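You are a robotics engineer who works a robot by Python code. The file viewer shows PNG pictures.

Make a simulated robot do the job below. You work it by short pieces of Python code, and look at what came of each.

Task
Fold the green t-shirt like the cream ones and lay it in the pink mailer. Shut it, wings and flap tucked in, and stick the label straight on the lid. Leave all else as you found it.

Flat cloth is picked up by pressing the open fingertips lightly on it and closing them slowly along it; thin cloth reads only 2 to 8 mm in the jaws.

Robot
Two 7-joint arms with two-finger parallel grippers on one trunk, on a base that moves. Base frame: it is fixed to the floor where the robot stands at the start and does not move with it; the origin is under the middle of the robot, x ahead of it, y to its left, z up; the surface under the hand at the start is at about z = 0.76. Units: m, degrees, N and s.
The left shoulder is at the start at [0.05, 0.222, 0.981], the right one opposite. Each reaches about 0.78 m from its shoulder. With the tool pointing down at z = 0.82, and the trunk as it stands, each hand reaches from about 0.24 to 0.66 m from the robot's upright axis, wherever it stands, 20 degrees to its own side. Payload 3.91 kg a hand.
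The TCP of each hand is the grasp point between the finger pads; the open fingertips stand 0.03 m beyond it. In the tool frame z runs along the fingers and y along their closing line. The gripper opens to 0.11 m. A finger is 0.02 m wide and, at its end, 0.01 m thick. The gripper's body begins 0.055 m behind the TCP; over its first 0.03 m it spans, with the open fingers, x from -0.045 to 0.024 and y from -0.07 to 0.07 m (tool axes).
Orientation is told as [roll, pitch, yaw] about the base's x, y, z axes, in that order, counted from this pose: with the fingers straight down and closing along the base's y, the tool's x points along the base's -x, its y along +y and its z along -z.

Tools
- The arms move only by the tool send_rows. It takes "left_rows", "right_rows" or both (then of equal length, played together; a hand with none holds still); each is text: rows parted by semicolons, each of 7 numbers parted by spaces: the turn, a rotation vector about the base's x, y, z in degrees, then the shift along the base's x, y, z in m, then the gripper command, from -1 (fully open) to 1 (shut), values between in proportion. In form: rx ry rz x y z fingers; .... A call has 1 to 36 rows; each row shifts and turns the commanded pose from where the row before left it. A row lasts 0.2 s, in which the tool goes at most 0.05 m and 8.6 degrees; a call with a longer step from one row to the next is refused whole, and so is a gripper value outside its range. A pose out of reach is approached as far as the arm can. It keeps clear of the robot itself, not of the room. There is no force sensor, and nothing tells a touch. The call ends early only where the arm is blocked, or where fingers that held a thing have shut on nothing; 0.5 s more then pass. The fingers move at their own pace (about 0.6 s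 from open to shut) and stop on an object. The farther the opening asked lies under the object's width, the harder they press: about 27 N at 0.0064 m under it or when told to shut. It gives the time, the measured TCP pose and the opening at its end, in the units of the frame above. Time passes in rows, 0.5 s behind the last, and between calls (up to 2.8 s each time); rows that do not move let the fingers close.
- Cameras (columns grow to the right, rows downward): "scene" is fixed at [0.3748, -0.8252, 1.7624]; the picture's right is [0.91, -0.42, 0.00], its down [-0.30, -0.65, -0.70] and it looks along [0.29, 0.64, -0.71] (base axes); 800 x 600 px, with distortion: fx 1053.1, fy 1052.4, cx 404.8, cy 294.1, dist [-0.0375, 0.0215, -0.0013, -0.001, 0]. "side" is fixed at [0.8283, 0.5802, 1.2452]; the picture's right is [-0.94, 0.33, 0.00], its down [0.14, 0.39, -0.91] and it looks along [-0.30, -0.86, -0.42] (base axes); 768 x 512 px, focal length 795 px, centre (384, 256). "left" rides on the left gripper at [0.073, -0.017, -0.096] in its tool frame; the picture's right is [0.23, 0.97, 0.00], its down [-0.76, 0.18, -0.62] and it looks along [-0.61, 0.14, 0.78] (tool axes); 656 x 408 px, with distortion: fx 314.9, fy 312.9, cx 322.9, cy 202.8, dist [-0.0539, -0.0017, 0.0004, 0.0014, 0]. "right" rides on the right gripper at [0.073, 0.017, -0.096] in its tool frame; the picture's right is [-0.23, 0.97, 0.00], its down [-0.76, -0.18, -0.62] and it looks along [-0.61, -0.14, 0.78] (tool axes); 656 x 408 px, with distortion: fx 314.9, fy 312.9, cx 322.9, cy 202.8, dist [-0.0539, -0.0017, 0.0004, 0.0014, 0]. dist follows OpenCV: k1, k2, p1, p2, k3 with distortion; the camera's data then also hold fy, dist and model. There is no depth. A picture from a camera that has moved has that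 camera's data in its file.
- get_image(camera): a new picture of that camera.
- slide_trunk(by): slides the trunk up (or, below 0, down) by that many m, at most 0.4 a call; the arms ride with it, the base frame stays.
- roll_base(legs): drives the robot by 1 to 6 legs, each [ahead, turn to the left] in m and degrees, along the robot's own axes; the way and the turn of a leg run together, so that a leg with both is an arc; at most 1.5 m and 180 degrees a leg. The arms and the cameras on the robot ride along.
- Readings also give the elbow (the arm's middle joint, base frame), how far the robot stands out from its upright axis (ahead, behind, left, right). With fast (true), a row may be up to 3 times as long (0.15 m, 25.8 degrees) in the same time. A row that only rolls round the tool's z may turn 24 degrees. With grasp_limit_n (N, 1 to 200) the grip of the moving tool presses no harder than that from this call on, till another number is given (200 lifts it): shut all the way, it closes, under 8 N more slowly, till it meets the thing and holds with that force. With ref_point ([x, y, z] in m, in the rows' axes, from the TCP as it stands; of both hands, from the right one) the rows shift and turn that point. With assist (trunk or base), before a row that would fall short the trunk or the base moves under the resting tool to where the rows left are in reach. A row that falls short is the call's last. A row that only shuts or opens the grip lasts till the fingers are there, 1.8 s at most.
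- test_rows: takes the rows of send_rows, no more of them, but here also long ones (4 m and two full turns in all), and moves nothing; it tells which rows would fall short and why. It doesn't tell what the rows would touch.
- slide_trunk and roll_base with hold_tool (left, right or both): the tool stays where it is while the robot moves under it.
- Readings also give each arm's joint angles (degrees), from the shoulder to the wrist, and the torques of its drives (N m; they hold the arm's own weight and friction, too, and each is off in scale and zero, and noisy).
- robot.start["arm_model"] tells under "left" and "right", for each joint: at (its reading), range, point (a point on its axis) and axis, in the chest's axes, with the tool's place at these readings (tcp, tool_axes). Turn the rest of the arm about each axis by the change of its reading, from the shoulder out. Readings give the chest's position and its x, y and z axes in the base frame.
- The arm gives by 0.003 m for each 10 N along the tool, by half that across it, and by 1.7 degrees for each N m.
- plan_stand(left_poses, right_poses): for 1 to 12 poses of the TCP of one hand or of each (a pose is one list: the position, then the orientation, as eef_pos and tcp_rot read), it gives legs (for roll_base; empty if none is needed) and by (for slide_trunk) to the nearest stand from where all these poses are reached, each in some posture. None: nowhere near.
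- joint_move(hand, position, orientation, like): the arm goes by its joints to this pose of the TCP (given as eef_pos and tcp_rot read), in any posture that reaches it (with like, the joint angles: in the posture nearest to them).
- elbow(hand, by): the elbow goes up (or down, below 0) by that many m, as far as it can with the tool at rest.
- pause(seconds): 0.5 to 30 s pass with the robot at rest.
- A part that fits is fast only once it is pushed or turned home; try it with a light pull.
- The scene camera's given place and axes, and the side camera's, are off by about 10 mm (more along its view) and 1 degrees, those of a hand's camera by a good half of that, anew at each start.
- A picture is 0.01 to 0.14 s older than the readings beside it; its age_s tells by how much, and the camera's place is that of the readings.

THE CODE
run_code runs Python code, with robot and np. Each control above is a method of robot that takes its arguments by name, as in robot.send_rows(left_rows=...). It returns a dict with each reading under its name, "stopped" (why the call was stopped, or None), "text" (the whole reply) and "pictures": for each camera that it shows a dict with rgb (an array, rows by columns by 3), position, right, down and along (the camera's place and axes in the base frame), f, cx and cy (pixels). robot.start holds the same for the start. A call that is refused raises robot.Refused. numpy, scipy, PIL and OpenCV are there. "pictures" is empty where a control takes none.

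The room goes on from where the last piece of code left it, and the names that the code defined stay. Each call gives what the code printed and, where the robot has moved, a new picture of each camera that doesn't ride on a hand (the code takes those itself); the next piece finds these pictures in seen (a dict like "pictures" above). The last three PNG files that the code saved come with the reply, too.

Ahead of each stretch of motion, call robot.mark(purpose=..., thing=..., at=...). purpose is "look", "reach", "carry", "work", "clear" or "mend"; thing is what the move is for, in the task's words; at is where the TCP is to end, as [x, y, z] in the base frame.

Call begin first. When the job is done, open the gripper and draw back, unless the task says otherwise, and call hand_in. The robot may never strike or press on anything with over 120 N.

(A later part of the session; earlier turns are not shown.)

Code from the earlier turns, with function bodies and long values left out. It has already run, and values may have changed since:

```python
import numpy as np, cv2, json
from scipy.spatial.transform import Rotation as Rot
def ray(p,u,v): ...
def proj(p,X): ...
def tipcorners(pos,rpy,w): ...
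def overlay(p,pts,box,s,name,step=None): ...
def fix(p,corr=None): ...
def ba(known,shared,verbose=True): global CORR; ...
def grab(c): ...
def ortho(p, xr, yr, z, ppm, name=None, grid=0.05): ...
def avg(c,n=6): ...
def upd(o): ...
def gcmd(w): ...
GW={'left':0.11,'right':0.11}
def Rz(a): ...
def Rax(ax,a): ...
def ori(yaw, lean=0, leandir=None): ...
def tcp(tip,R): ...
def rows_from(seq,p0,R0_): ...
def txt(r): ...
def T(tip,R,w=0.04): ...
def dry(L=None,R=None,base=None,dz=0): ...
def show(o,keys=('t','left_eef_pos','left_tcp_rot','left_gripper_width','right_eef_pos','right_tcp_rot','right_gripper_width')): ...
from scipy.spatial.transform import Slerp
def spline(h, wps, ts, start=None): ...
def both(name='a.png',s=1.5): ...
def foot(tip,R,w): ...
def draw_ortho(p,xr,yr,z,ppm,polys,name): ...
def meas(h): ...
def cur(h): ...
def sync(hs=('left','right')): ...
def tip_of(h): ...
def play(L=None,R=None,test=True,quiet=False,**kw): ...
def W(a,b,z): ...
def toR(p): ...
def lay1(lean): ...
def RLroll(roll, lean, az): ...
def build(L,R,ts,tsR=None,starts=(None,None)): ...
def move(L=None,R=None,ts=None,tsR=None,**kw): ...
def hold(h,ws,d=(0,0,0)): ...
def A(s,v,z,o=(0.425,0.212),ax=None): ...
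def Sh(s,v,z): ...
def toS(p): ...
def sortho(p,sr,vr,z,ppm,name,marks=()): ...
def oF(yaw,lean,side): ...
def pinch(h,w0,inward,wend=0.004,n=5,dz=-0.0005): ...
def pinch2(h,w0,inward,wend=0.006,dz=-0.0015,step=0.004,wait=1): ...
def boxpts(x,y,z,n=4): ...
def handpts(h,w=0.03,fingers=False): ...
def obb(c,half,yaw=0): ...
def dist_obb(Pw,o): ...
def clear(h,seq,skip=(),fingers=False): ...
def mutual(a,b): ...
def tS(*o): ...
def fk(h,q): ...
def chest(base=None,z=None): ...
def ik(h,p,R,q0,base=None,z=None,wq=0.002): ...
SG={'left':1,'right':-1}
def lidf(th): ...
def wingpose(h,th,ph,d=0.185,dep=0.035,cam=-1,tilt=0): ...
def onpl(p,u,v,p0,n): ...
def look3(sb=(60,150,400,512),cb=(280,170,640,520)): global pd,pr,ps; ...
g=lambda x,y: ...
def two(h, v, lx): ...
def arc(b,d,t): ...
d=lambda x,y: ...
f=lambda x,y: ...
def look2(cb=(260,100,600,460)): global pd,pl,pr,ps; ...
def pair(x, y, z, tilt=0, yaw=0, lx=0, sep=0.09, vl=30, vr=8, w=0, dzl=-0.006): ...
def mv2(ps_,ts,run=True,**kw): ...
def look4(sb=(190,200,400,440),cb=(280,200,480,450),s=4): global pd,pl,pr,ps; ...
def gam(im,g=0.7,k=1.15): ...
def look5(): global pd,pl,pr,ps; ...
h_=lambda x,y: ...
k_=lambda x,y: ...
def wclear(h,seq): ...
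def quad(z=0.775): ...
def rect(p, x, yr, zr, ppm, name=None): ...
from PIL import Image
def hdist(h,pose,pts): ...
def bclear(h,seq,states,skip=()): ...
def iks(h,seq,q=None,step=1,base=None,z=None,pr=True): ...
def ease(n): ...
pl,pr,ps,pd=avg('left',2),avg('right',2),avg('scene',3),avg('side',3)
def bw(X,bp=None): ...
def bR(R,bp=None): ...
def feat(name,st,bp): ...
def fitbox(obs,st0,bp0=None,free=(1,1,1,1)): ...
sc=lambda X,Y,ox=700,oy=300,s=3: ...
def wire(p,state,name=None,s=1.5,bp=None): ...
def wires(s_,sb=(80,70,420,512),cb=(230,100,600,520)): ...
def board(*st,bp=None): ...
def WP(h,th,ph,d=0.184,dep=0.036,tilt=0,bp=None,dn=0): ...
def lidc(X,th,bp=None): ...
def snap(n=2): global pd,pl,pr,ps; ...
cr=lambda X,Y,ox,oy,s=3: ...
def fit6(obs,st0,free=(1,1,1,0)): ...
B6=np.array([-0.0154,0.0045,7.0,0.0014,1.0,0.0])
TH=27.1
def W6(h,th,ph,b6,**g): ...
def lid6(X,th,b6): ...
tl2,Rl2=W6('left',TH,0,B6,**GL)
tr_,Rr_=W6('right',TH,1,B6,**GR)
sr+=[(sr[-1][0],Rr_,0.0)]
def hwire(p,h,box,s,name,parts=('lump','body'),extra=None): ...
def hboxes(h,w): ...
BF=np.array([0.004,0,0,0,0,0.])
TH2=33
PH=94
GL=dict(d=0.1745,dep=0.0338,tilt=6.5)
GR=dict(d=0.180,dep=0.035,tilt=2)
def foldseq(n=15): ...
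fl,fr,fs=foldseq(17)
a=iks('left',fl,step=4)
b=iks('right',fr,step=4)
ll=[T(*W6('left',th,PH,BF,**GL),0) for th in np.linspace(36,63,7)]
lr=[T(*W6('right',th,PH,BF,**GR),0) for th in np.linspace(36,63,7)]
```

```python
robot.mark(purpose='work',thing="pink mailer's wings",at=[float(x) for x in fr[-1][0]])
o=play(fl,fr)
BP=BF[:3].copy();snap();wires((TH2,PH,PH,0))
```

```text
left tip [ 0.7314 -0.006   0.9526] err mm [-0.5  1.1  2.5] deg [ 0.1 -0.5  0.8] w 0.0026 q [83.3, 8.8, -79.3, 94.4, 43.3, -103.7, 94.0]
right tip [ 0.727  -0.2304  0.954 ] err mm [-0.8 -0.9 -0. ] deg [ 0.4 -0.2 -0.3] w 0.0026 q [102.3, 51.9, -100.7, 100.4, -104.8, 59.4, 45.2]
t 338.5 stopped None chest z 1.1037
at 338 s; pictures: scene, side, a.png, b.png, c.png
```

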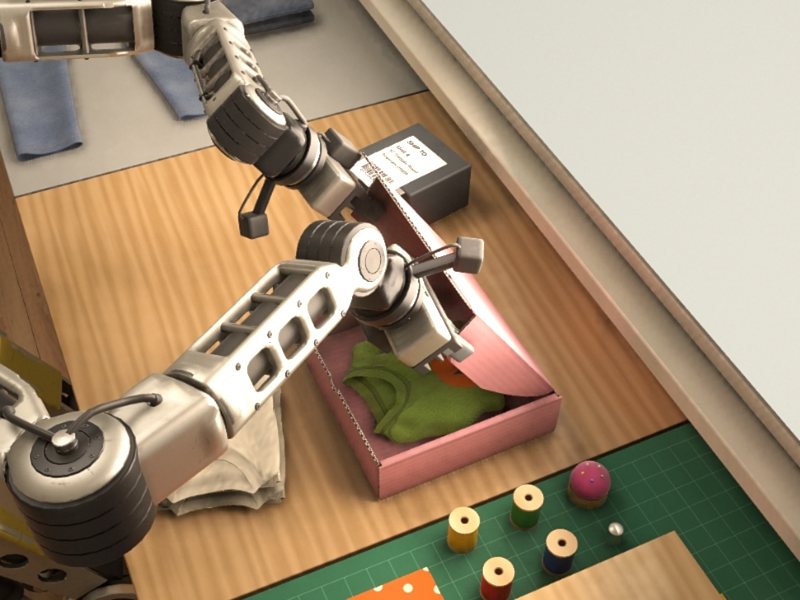

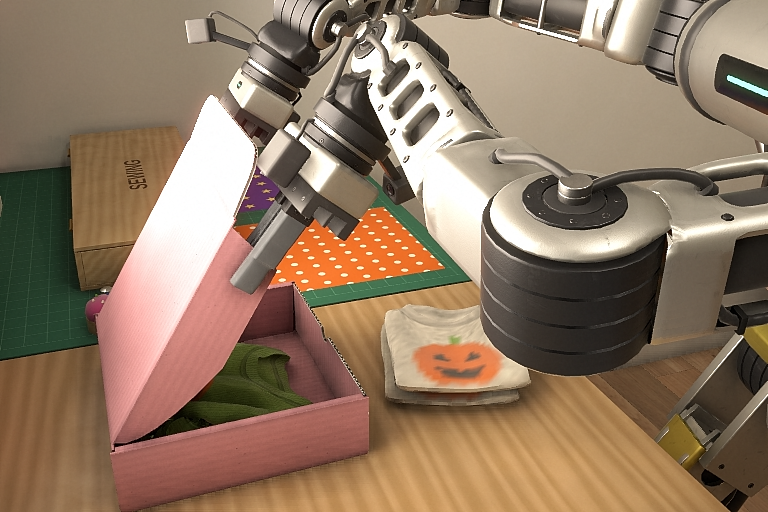

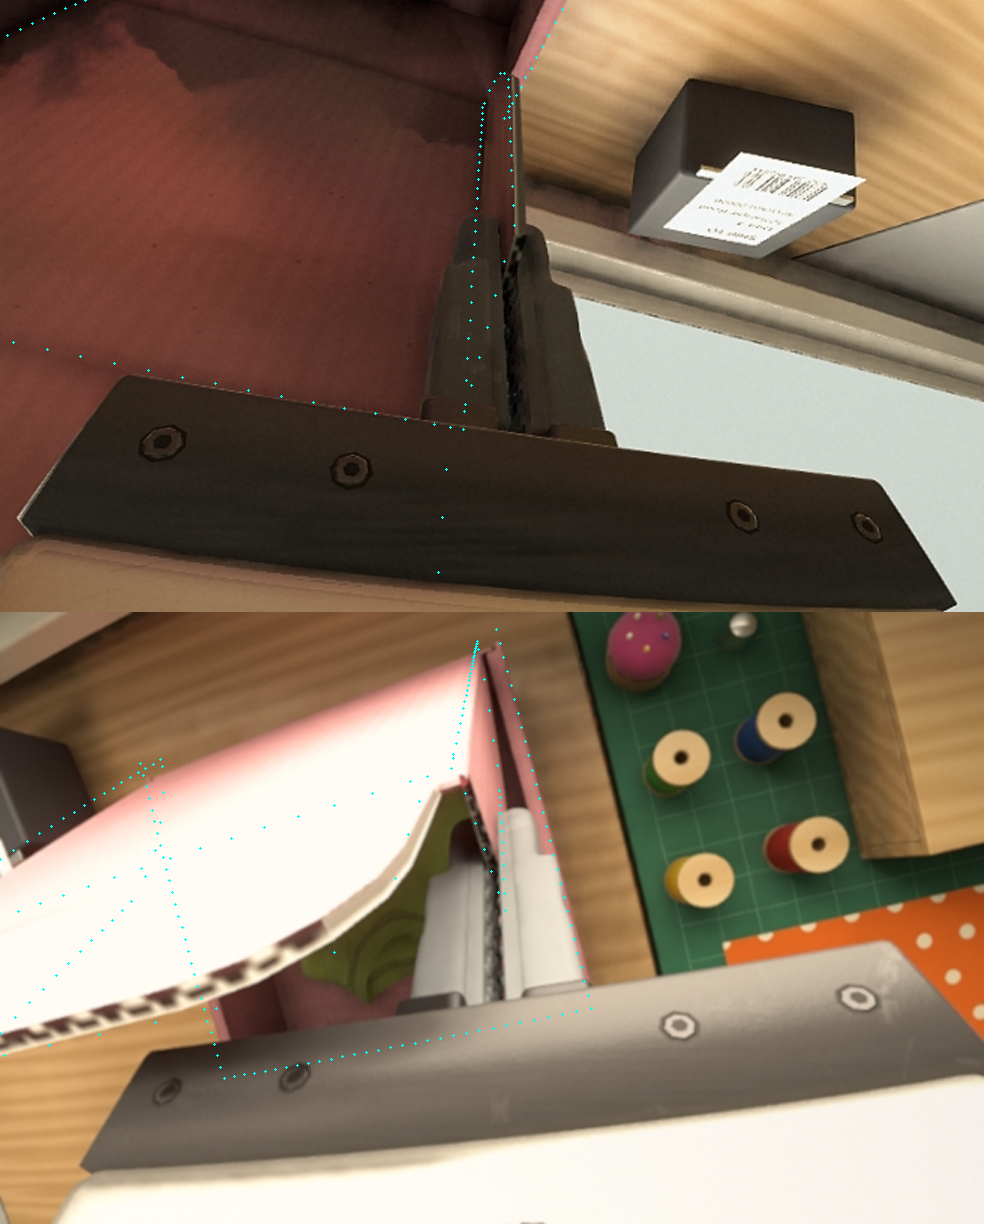

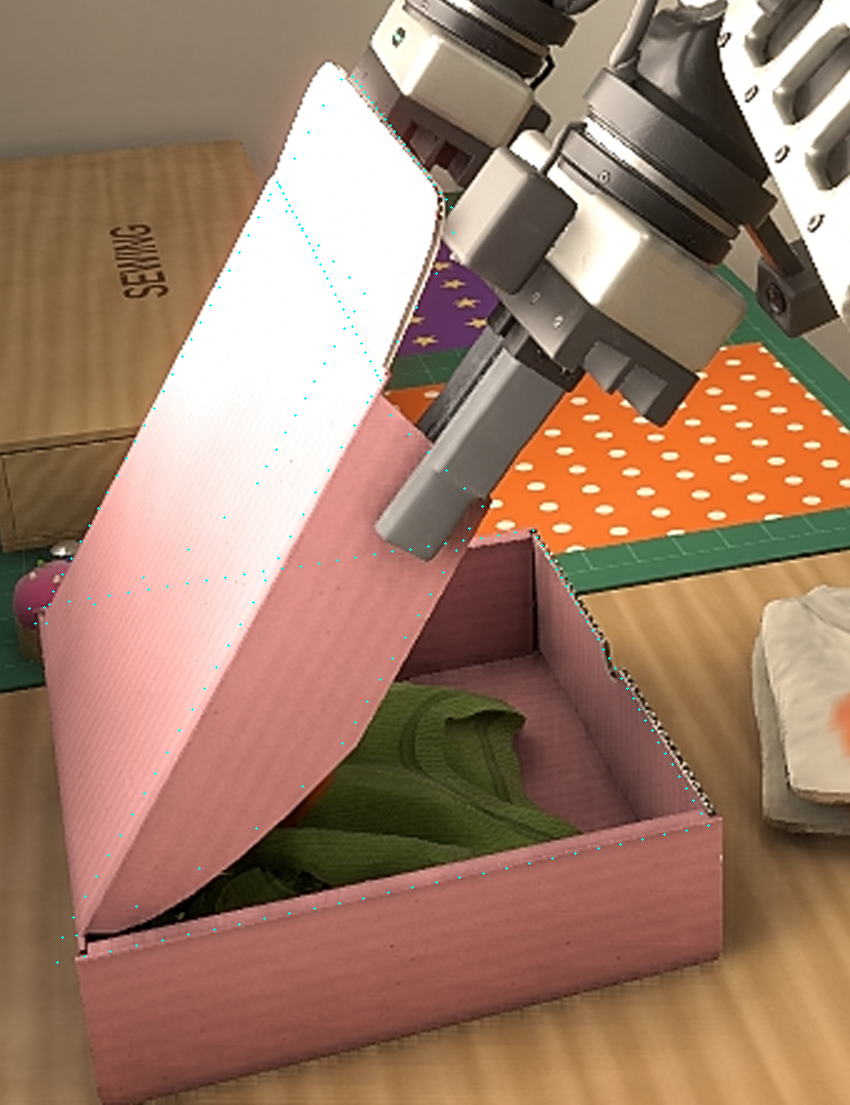

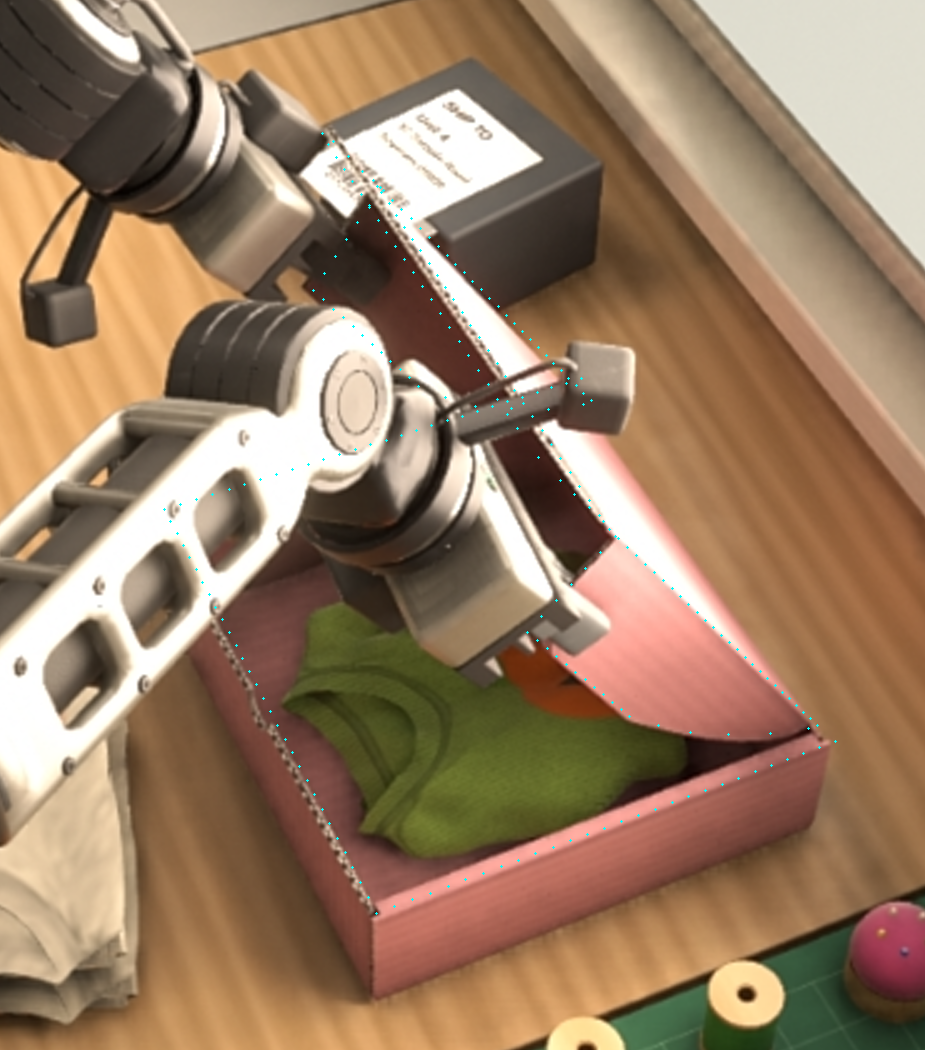

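```python
La43,Ra43,Sa43,Da43=avg('left',5),pr,ps,pd
TH3=63
ths=TH2+(TH3-TH2)*ease(10)
ll=[T(*W6('left',th,PH,BF,**GL),0) for th in ths];lr=[T(*W6('right',th,PH,BF,**GR),0) for th in ths]
robot.mark(purpose='work',thing="pink mailer's lid and wings",at=[float(x) for x in lr[-1][0]])
o=play(ll,lr)
snap();wires((TH3,PH,PH,0),sb=(80,150,480,512))
```

```text
left tip [ 0.6844 -0.0062  0.8753] err mm [-0.   1.1  3.6] deg [-0.4 -1.   0.3] w 0.0026 q [75.3, 2.4, -107.3, 103.0, 8.8, -111.7, 118.2]
right tip [ 0.6783 -0.2302  0.8739] err mm [-0.6 -0.6  1.1] deg [ 0.2 -0.3 -0.1] w 0.0026 q [5.3, 34.0, -10.4, 121.5, -158.2, 51.6, 20.8]
t 342.9 stopped None chest z 1.1035
at 343 s; pictures: scene, side, a.png, b.png, c.png
```

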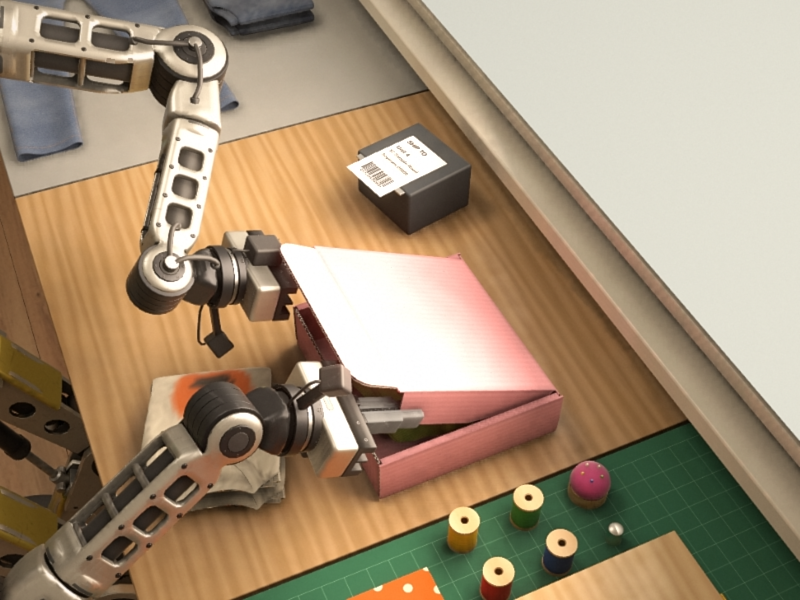

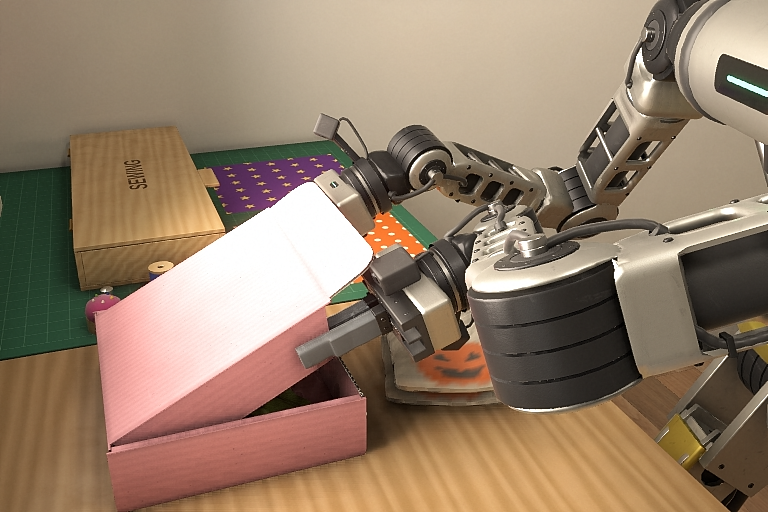

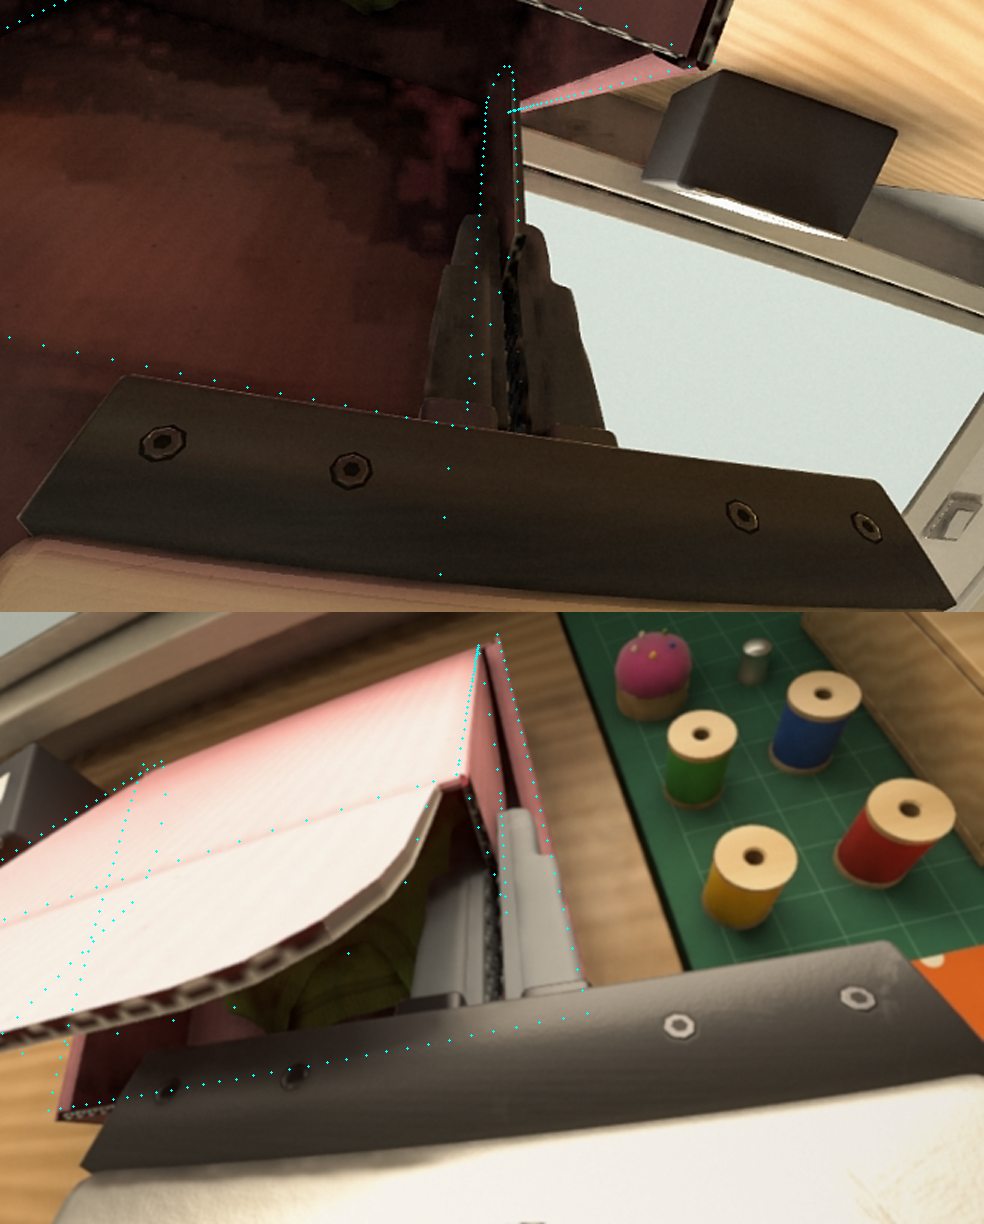

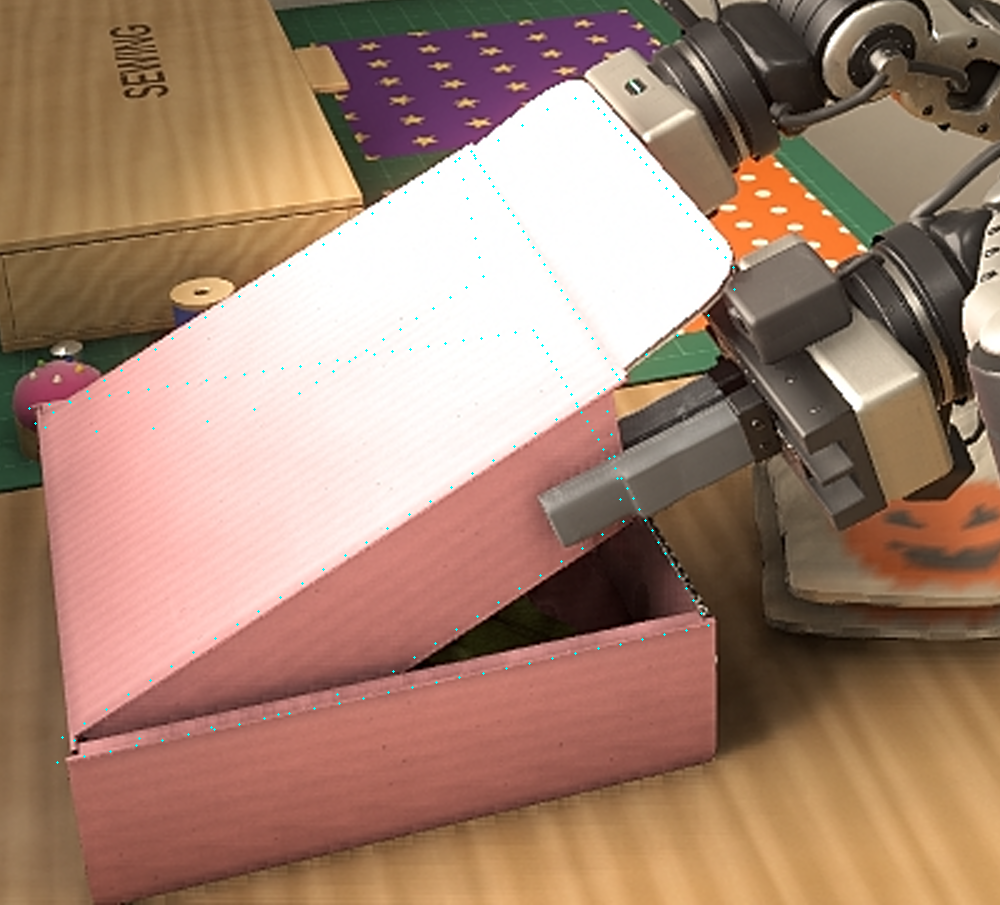

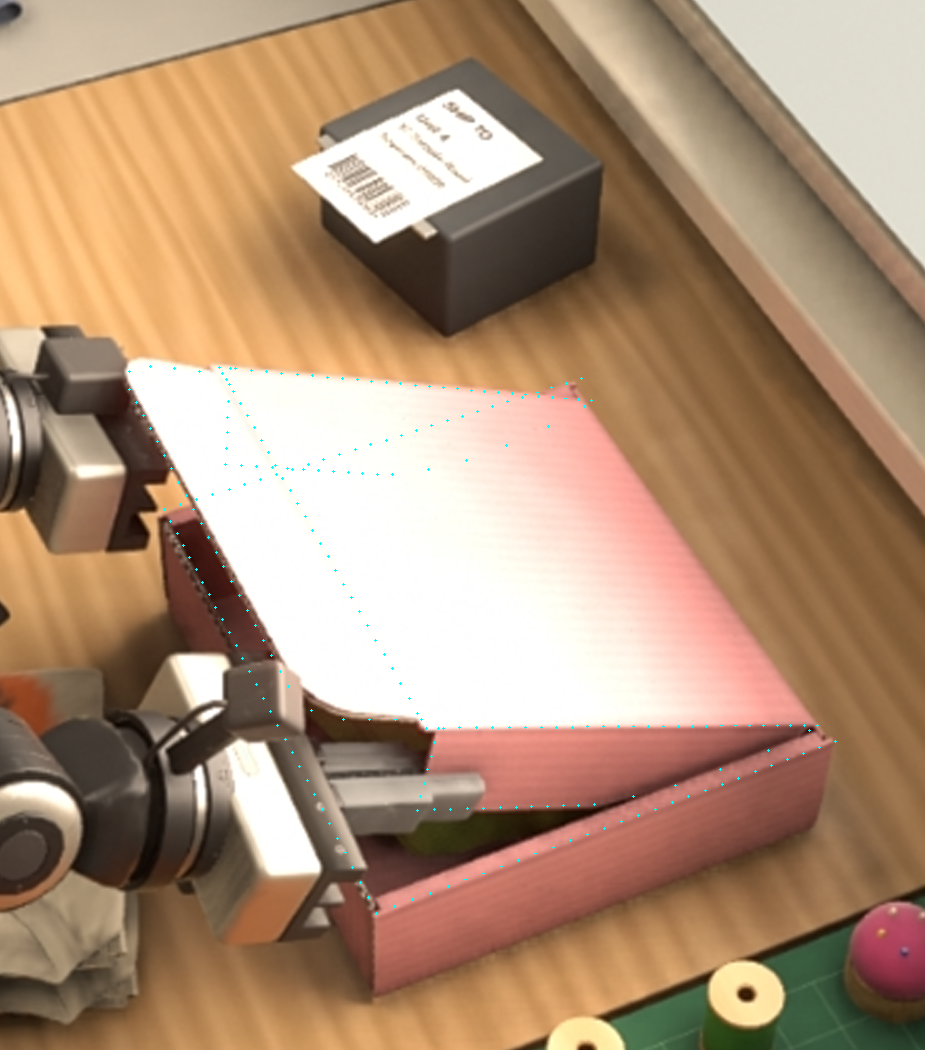

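```python
La44,Ra44,Sa44,Da44=avg('left',5),pr,ps,pd
obs=[(ps,'FRt',*cr(374,914,230,100,2.5)),(ps,'BRt',*cr(832,742,230,100,2.5)),(ps,'FRb',*cr(374,996,230,100,2.5)),(ps,'BRb',*cr(813,826,230,100,2.5)),(ps,'FLt',*cr(162,517,230,100,2.5)),(ps,'fcr',*cr(420,724,230,100,2.5)),(ps,'wrr',*cr(433,733,230,100,2.5)),
(pd,'FLt',*cr(716,622,80,150,2.5)),(pd,'FLb',*cr(715,753,80,150,2.5)),(pd,'BLt',*cr(68,759,80,150,2.5)),(pd,'fcl',*cr(626,374,80,150,2.5)),(pd,'wlc',*cr(640,519,80,150,2.5)),(pd,'wlr',*cr(612,389,80,150,2.5)),(pd,'BRt',*cr(38,406,80,150,2.5)),
(pl,'wlc',*cr(520,238,0,0,1.5)),(pr,'FLt',*cr(56,1115-612,0,0,1.5))]
HG=np.array([0.851,0,0.8235]);LL=0.2195
bp_,S=fitbox(obs,(63,94,94,0),free=(1,1,0,0));fit6(obs,S,free=(1,1,0,0))
def side(th,d=0.183,y=-0.018,nn=0.027,cam=1,yaw=0,bp=None):
    u,n=lidf(th);tip=HG+u*d+n*nn+[0,y,0];z=np.array([0,-1.,0]);x=cam*u;R=Rax(-n,yaw)@np.stack([x,np.cross(z,x),z],1);return bw(tip,bp),bR(R,bp)
for cam in(1,-1):
    tip,R=side(63,cam=cam);print(cam,'turn',np.degrees(Rot.from_matrix(R@cur('left')[1].T).magnitude()))
    Rs=Slerp([0,1],Rot.from_matrix([cur('left')[1],R]))(np.linspace(0,1,9)).as_matrix()
    iks('left',[T(tip_of('left')+(tip-tip_of('left'))*k+np.array([-0.03,0.05,0.015])*np.sin(np.pi*k),Q) for k,Q in zip(np.linspace(0,1,9),Rs)],step=2)
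```

```text
FRt [0.  1.5]; BRt [0.2 0.6]; FRb [-0.1  0.8]; BRb [ 0.9 -0.1]; FLt [-1.6 -1.4]; fcr [-0.3 -0.1]; wrr [-0.6 -0.2]; FLt [-0.2 -0.6]; FLb [0.4 2.2]; BLt [ 0.  -0.2]; fcl [-1.5 -0.7]; wlc [-2.4  0.2]; wlr [ 1.6 -2.3]; BRt [-2.   0.1]; wlc [ 0.7 -3.3]; FLt [-2.9  0.9]; 
BP [ 1.29 -1.22  0.37] state [63.4 91.5 94.   0. ]
6dof [ 1.  -2.   0.4 63.4 91.6 94.   0.   0.  -0.3  0.1] rms 1.29
1 turn 121.71347268103986
0 [  76.    3. -107.  103.   10. -111.  117.] 0.0 elbow [0.59 0.25 1.02]
2 [ 74.  26. -96. 126.  14. -91. 125.] 0.0 elbow [0.6  0.37 1.02]
4 [ 69.  47. -88. 131.  24. -53. 129.] 0.0 elbow [0.56 0.47 1.03]
6 [ 73.  52. -97. 117.  41.  -8. 128.] 0.0 elbow [0.55 0.49 1.04]
8 [  73.   38. -109.   90.   39.   34.  148.] 0.0 elbow [0.58 0.43 1.03]
-1 turn 118.83081866368352
0 [  76.    3. -107.  103.   10. -111.  117.] 0.0 elbow [0.59 0.25 1.02]
2 [  85.   10. -129.  120.  -11. -107.  116.] 0.0 elbow [0.61 0.29 1.06]
4 [  90.   21. -145.  123.  -42.  -92.  108.] 0.0 elbow [0.61 0.35 1.09]
6 [  91.   31. -145.  111.  -72.  -65.  109.] 0.0 elbow [0.6  0.4  1.09]
8 [  95.   24. -145.   90. -104.  -55.  130.] 0.0 elbow [0.61 0.36 1.11]
at 343 s; pictures: none, as the robot has not moved
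```

```python
BP=bp_.copy();TH3=63.4;u3,n3=lidf(TH3);S3=(TH3,88,94,0)
tS,RS=side(TH3,nn=0.0263);R0l=cur('left')[1];print(lidc(tip_of('left'),TH3))
sl_=Slerp([0,1],Rot.from_matrix([R0l,RS]))
LP=lambda d,y,nn,th=TH3:bw(HG+lidf(th)[0]*d+lidf(th)[1]*nn+[0,y,0])
Ry=Rax(-n3,-10)@R0l
print('yaw check',Ry[:,2],R0l[:,2])
w1=T(LP(0.213,-0.005,0.034),Ry,0.026)
w2=T(LP(0.228,0.035,0.030),sl_(0.4).as_matrix(),0.05)
w3=T(LP(0.19,0.045,0.027),sl_(0.92).as_matrix(),0.068)
w4=T(LP(0.183,0.024,0.0263),RS,0.068)
open_=hold('left',[0.022])
gw=GW['left'];GW['left']=0.022
a,_=build([w1,w2,w3,w4],None,[3,9,17,20]);GW['left']=gw;a=open_+a;print(len(a))
bclear('left',a[2:],[S3]*len(a));clear('left',a,skip=('lid',),fingers=True);mutual(a,[(*cur('right'),0.003)]);iks('left',a,step=3);dry(a,None)
```

```text
[ 0.1727 -0.0046  0.0285]
yaw check [ 0.9243 -0.1649 -0.3443] [ 0.9365  0.0079 -0.3505]
22
left {'lid': (0.0168, 'tip-', 4), 'wleft': (0.0095, 'tip+', 0), 'wright': (0.1959, 'body', 0), 'flap': (0.0077, 'fin-', 4)}
left {'table': (0.048, 21), 'printer': (0.091, 21), 'label': (0.072, 21), 'box': (0.019, 21), 'stack': (0.021, 0)}
hands apart 0.079 0
0 [  75.    2. -107.  102.    9. -110.  118.] 0.0 elbow [0.59 0.25 1.02]
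3 [  77.    6. -108.  116.    6. -110.  120.] 0.0 elbow [0.6  0.26 1.03]
6 [  75.   20. -100.  127.   10.  -98.  125.] 0.0 elbow [0.6  0.34 1.03]
9 [ 72.  38. -92. 135.  19. -74. 131.] 0.0 elbow [0.58 0.43 1.03]
12 [ 68.  52. -89. 131.  26. -39. 131.] 0.0 elbow [0.54 0.49 1.03]
15 [  75.   56. -103.  117.   39.   -1.  131.] 0.0 elbow [0.54 0.51 1.05]
18 [  78.   51. -113.  103.   37.   26.  143.] 0.0 elbow [0.55 0.49 1.06]
21 [  75.   45. -112.   93.   38.   37.  147.] 0.0 elbow [0.57 0.46 1.04]
every row is in reach
at 343 s; pictures: scene, side
```

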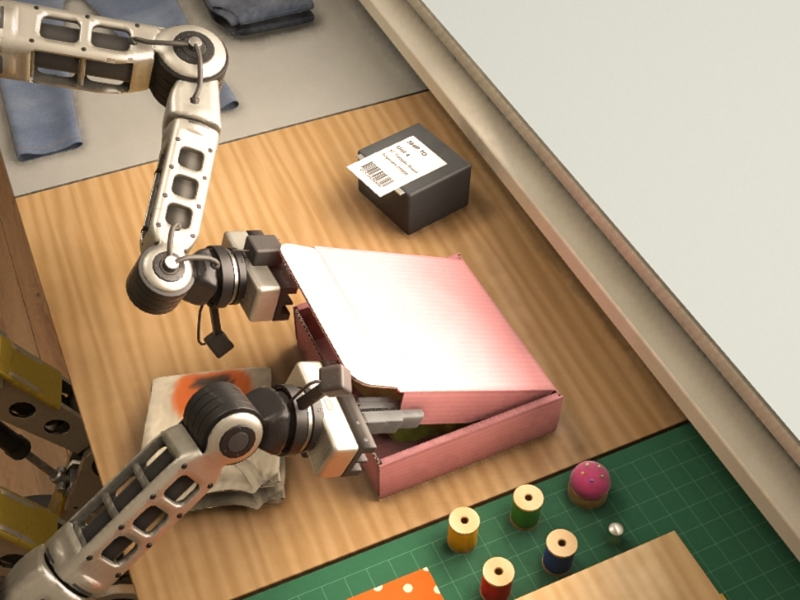

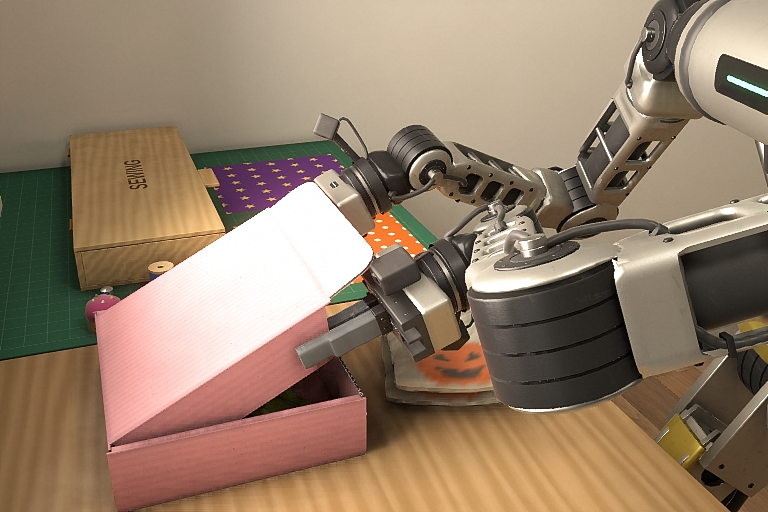

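```python
robot.mark(purpose='reach',thing="pink mailer's lid, left edge",at=[float(x) for x in tcp(tS,RS)])
o=play(a,None)
snap();wires(S3,sb=(80,150,480,512))
```

```text
left tip [0.6751 0.0228 0.8823] err mm [-0.9  0.4  0.5] deg [ 0.2  0.1 -0.1] w 0.0685 q [79.4, 43.9, -119.0, 94.4, 45.4, 39.5, 142.4]
t 348.0 stopped None chest z 1.1039
at 348 s; pictures: scene, side, a.png, b.png, c.png
```

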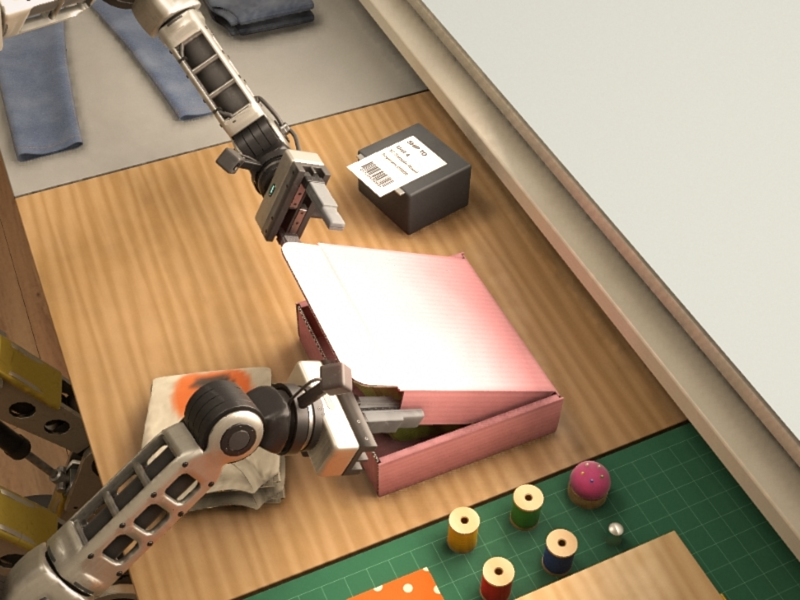

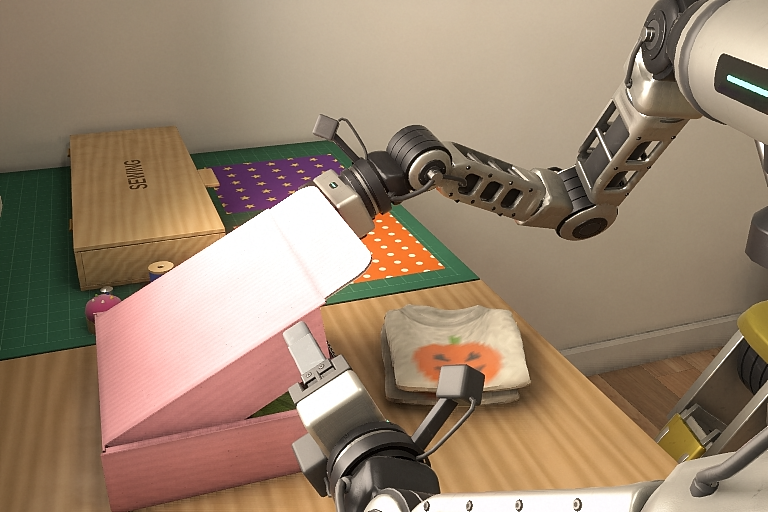

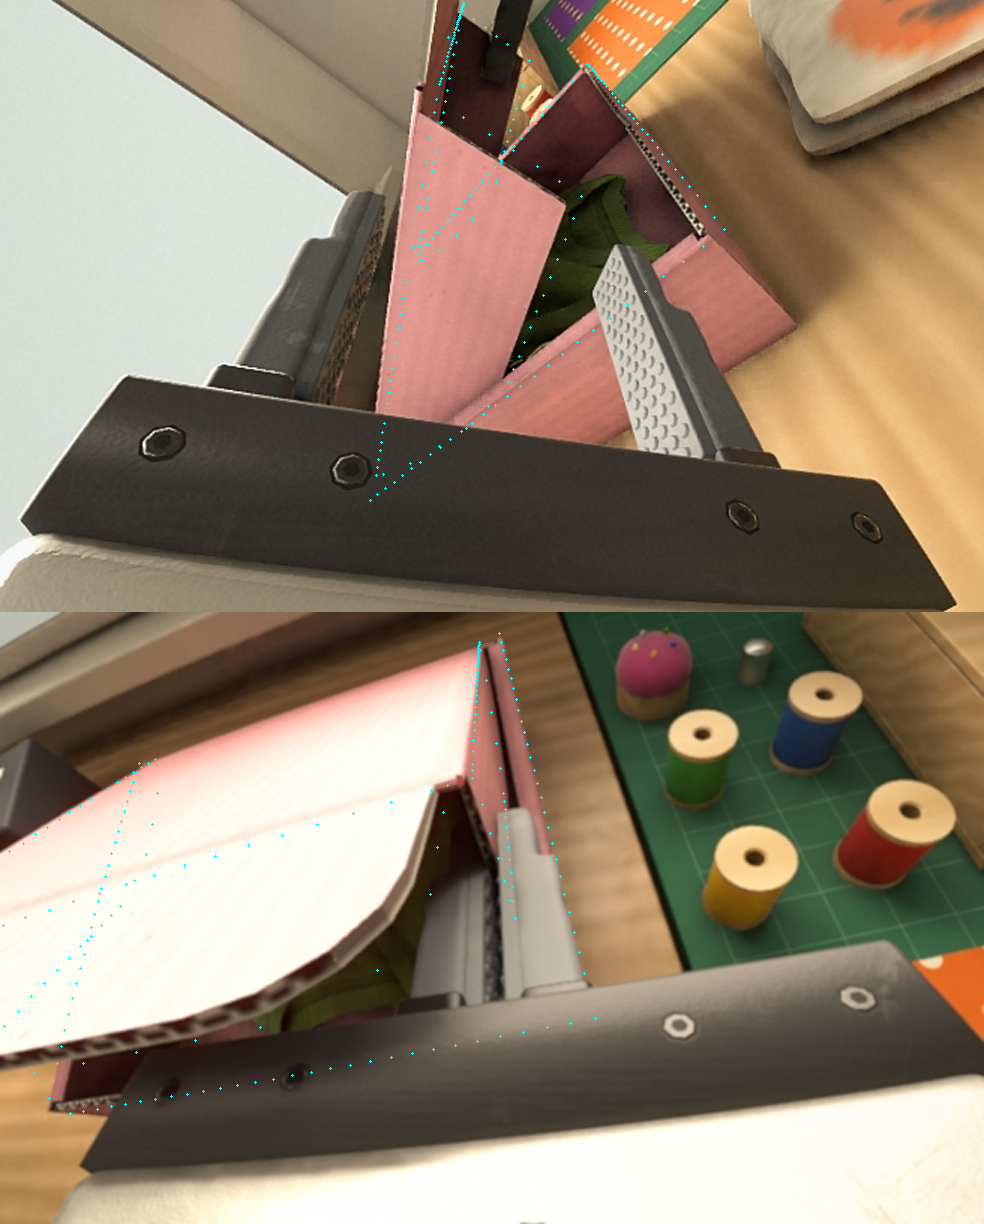

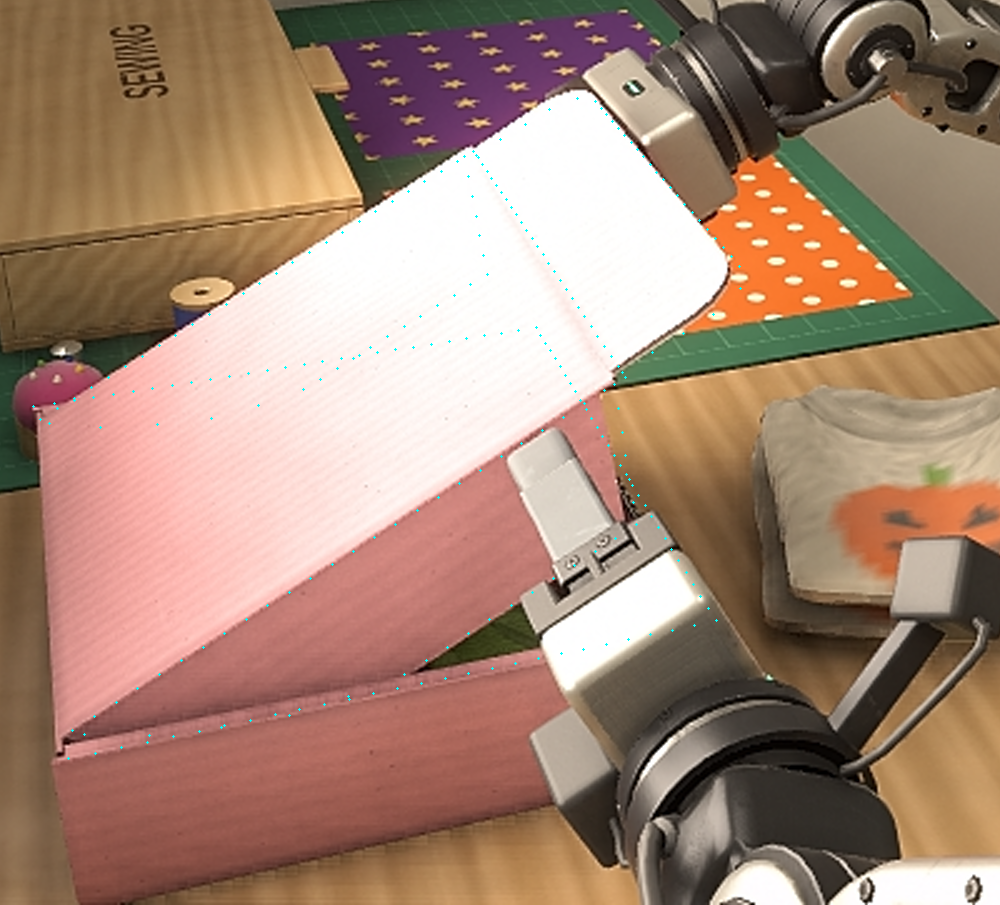

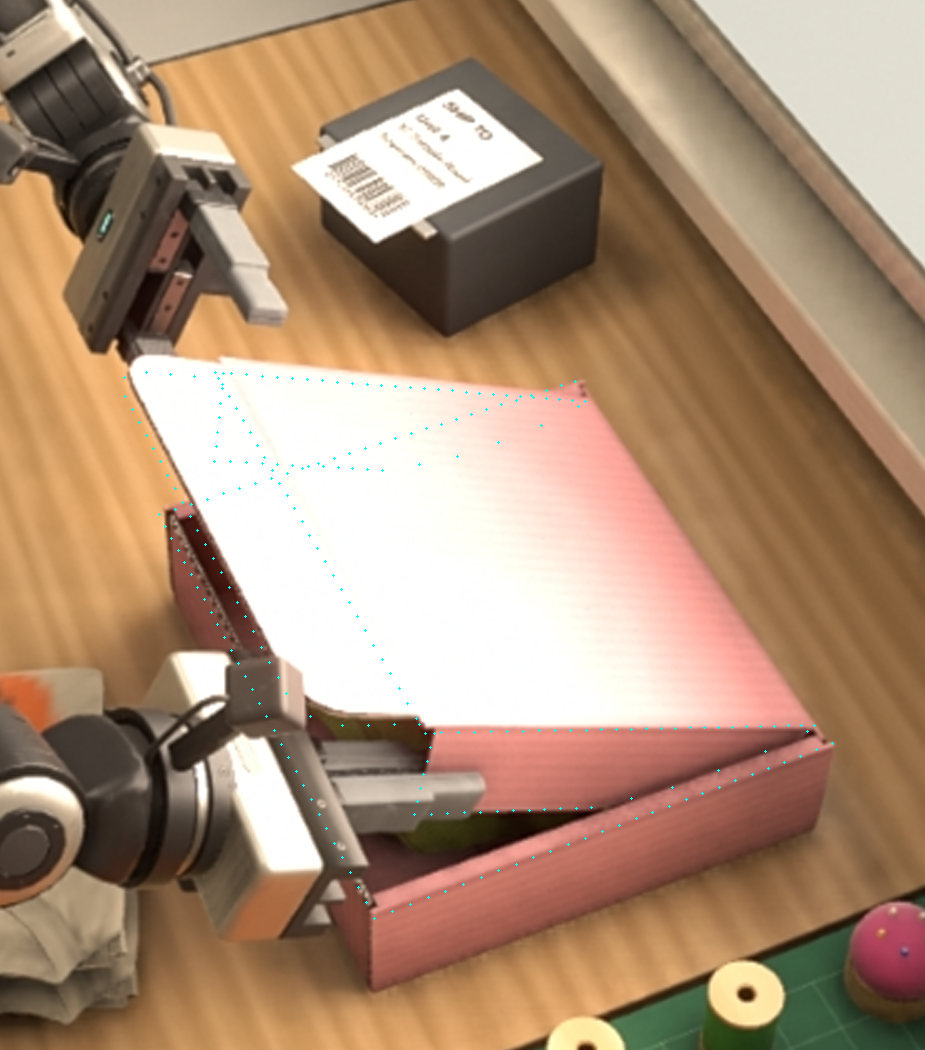

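```python
La45,Ra45,Sa45,Da45=pl,pr,ps,pd
obs=[(ps,'FRt',*cr(372,908,230,100,2.5)),(ps,'BRt',*cr(832,743,230,100,2.5)),(ps,'FRb',*cr(372,990,230,100,2.5)),(ps,'BRb',*cr(813,826,230,100,2.5)),(ps,'FLt',*cr(165,510,230,100,2.5)),(ps,'fcr',*cr(420,722,230,100,2.5)),(ps,'wrr',*cr(433,733,230,100,2.5)),
(pd,'BLt',*cr(53,759,80,150,2.5)),(pd,'fcl',*cr(613,373,80,150,2.5)),(pd,'wlr',*cr(602,393,80,150,2.5)),(pd,'BRt',*cr(38,407,80,150,2.5)),
(pl,'wlc',*cr(566,207,0,0,1.5)),(pl,'FLt',*cr(709,235,0,0,1.5)),(pl,'FLb',*cr(797,326,0,0,1.5)),(pl,'FRt',*cr(586,66,0,0,1.5)),(pl,'fcl',*cr(421,87,0,0,1.5)),(pl,'wlr',*cr(419,111,0,0,1.5)),(pr,'FLt',*cr(50,1108-612,0,0,1.5))]
bp_,S=fitbox(obs,(63,88,94,0),free=(1,1,0,0));fit6(obs,S,free=(1,1,0,0))
def ony(p,u_,v_,y):
    o_,d_=ray(p,u_,v_);return o_+d_*(y-o_[1])/d_[1]
for nm,uv,y in(('corner',(566,207),-0.001),('edge',(510,368),-0.001),('crease',(405,200),-0.003),('crease',(378,405),-0.003),('walltop in',(600,305),0.002)):
    print(nm,lidc(ony(pl,*cr(*uv,0,0,1.5),y),TH3))
```

```text
FRt [0.4 2.2]; BRt [1.2 1. ]; FRb [0.3 1.5]; BRb [2.  0.7]; FLt [ 0.3 -0.9]; fcr [ 0.3 -1.9]; wrr [-0.1 -2.7]; BLt [0.2 0. ]; fcl [-1.2  0. ]; wlr [ 0.8 -3.2]; BRt [-2.5 -0.8]; wlc [ 1.4 -0.2]; FLt [2.  2.1]; FLb [2.7 1.6]; FRt [ 1.1 -0.8]; fcl [1.7 1.7]; wlr [ 1.4 -1. ]; FLt [-2.8 -0.3]; 
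BP [ 3.78 -0.74 -0.54] state [63.  87.2 94.   0. ]
6dof [ 3.5  0.1 -0.5 63.6 86.9 94.  -0.   0.9  0.4  0.4] rms 1.54
corner [0.1916 0.0008 0.049 ]
edge [0.1105 0.0003 0.0512]
crease [ 0.1808 -0.0015 -0.0047]
crease [ 0.0683 -0.0021 -0.004 ]
walltop in [0.1558 0.0036 0.0751]
at 348 s; pictures: none, as the robot has not moved
```

```python
tS,RS=side(TH3,d=0.179,y=-0.017,nn=0.0235)
a=spline('left',[T(tS,RS,0.066)],[4]);a+=[(a[-1][0],RS,0.0)]
clear('left',a[:4],skip=('lid',),fingers=True)
o=play(a,None,grasp_limit_n=16)
snap();wires(S3,sb=(80,150,480,512))
```

```text
left {'table': (0.048, 0), 'printer': (0.09, 0), 'label': (0.061, 2), 'box': (0.009, 2), 'stack': (0.089, 3)}
left tip [ 0.6805 -0.0187  0.8839] err mm [-0.6 -0.1  1.3] deg [ 0.1  0.  -0. ] w 0.0547 q [77.6, 37.5, -115.6, 90.7, 47.8, 36.3, 141.7]
t 349.9 stopped None chest z 1.1039
at 350 s; pictures: scene, side, a.png, b.png, c.png
```

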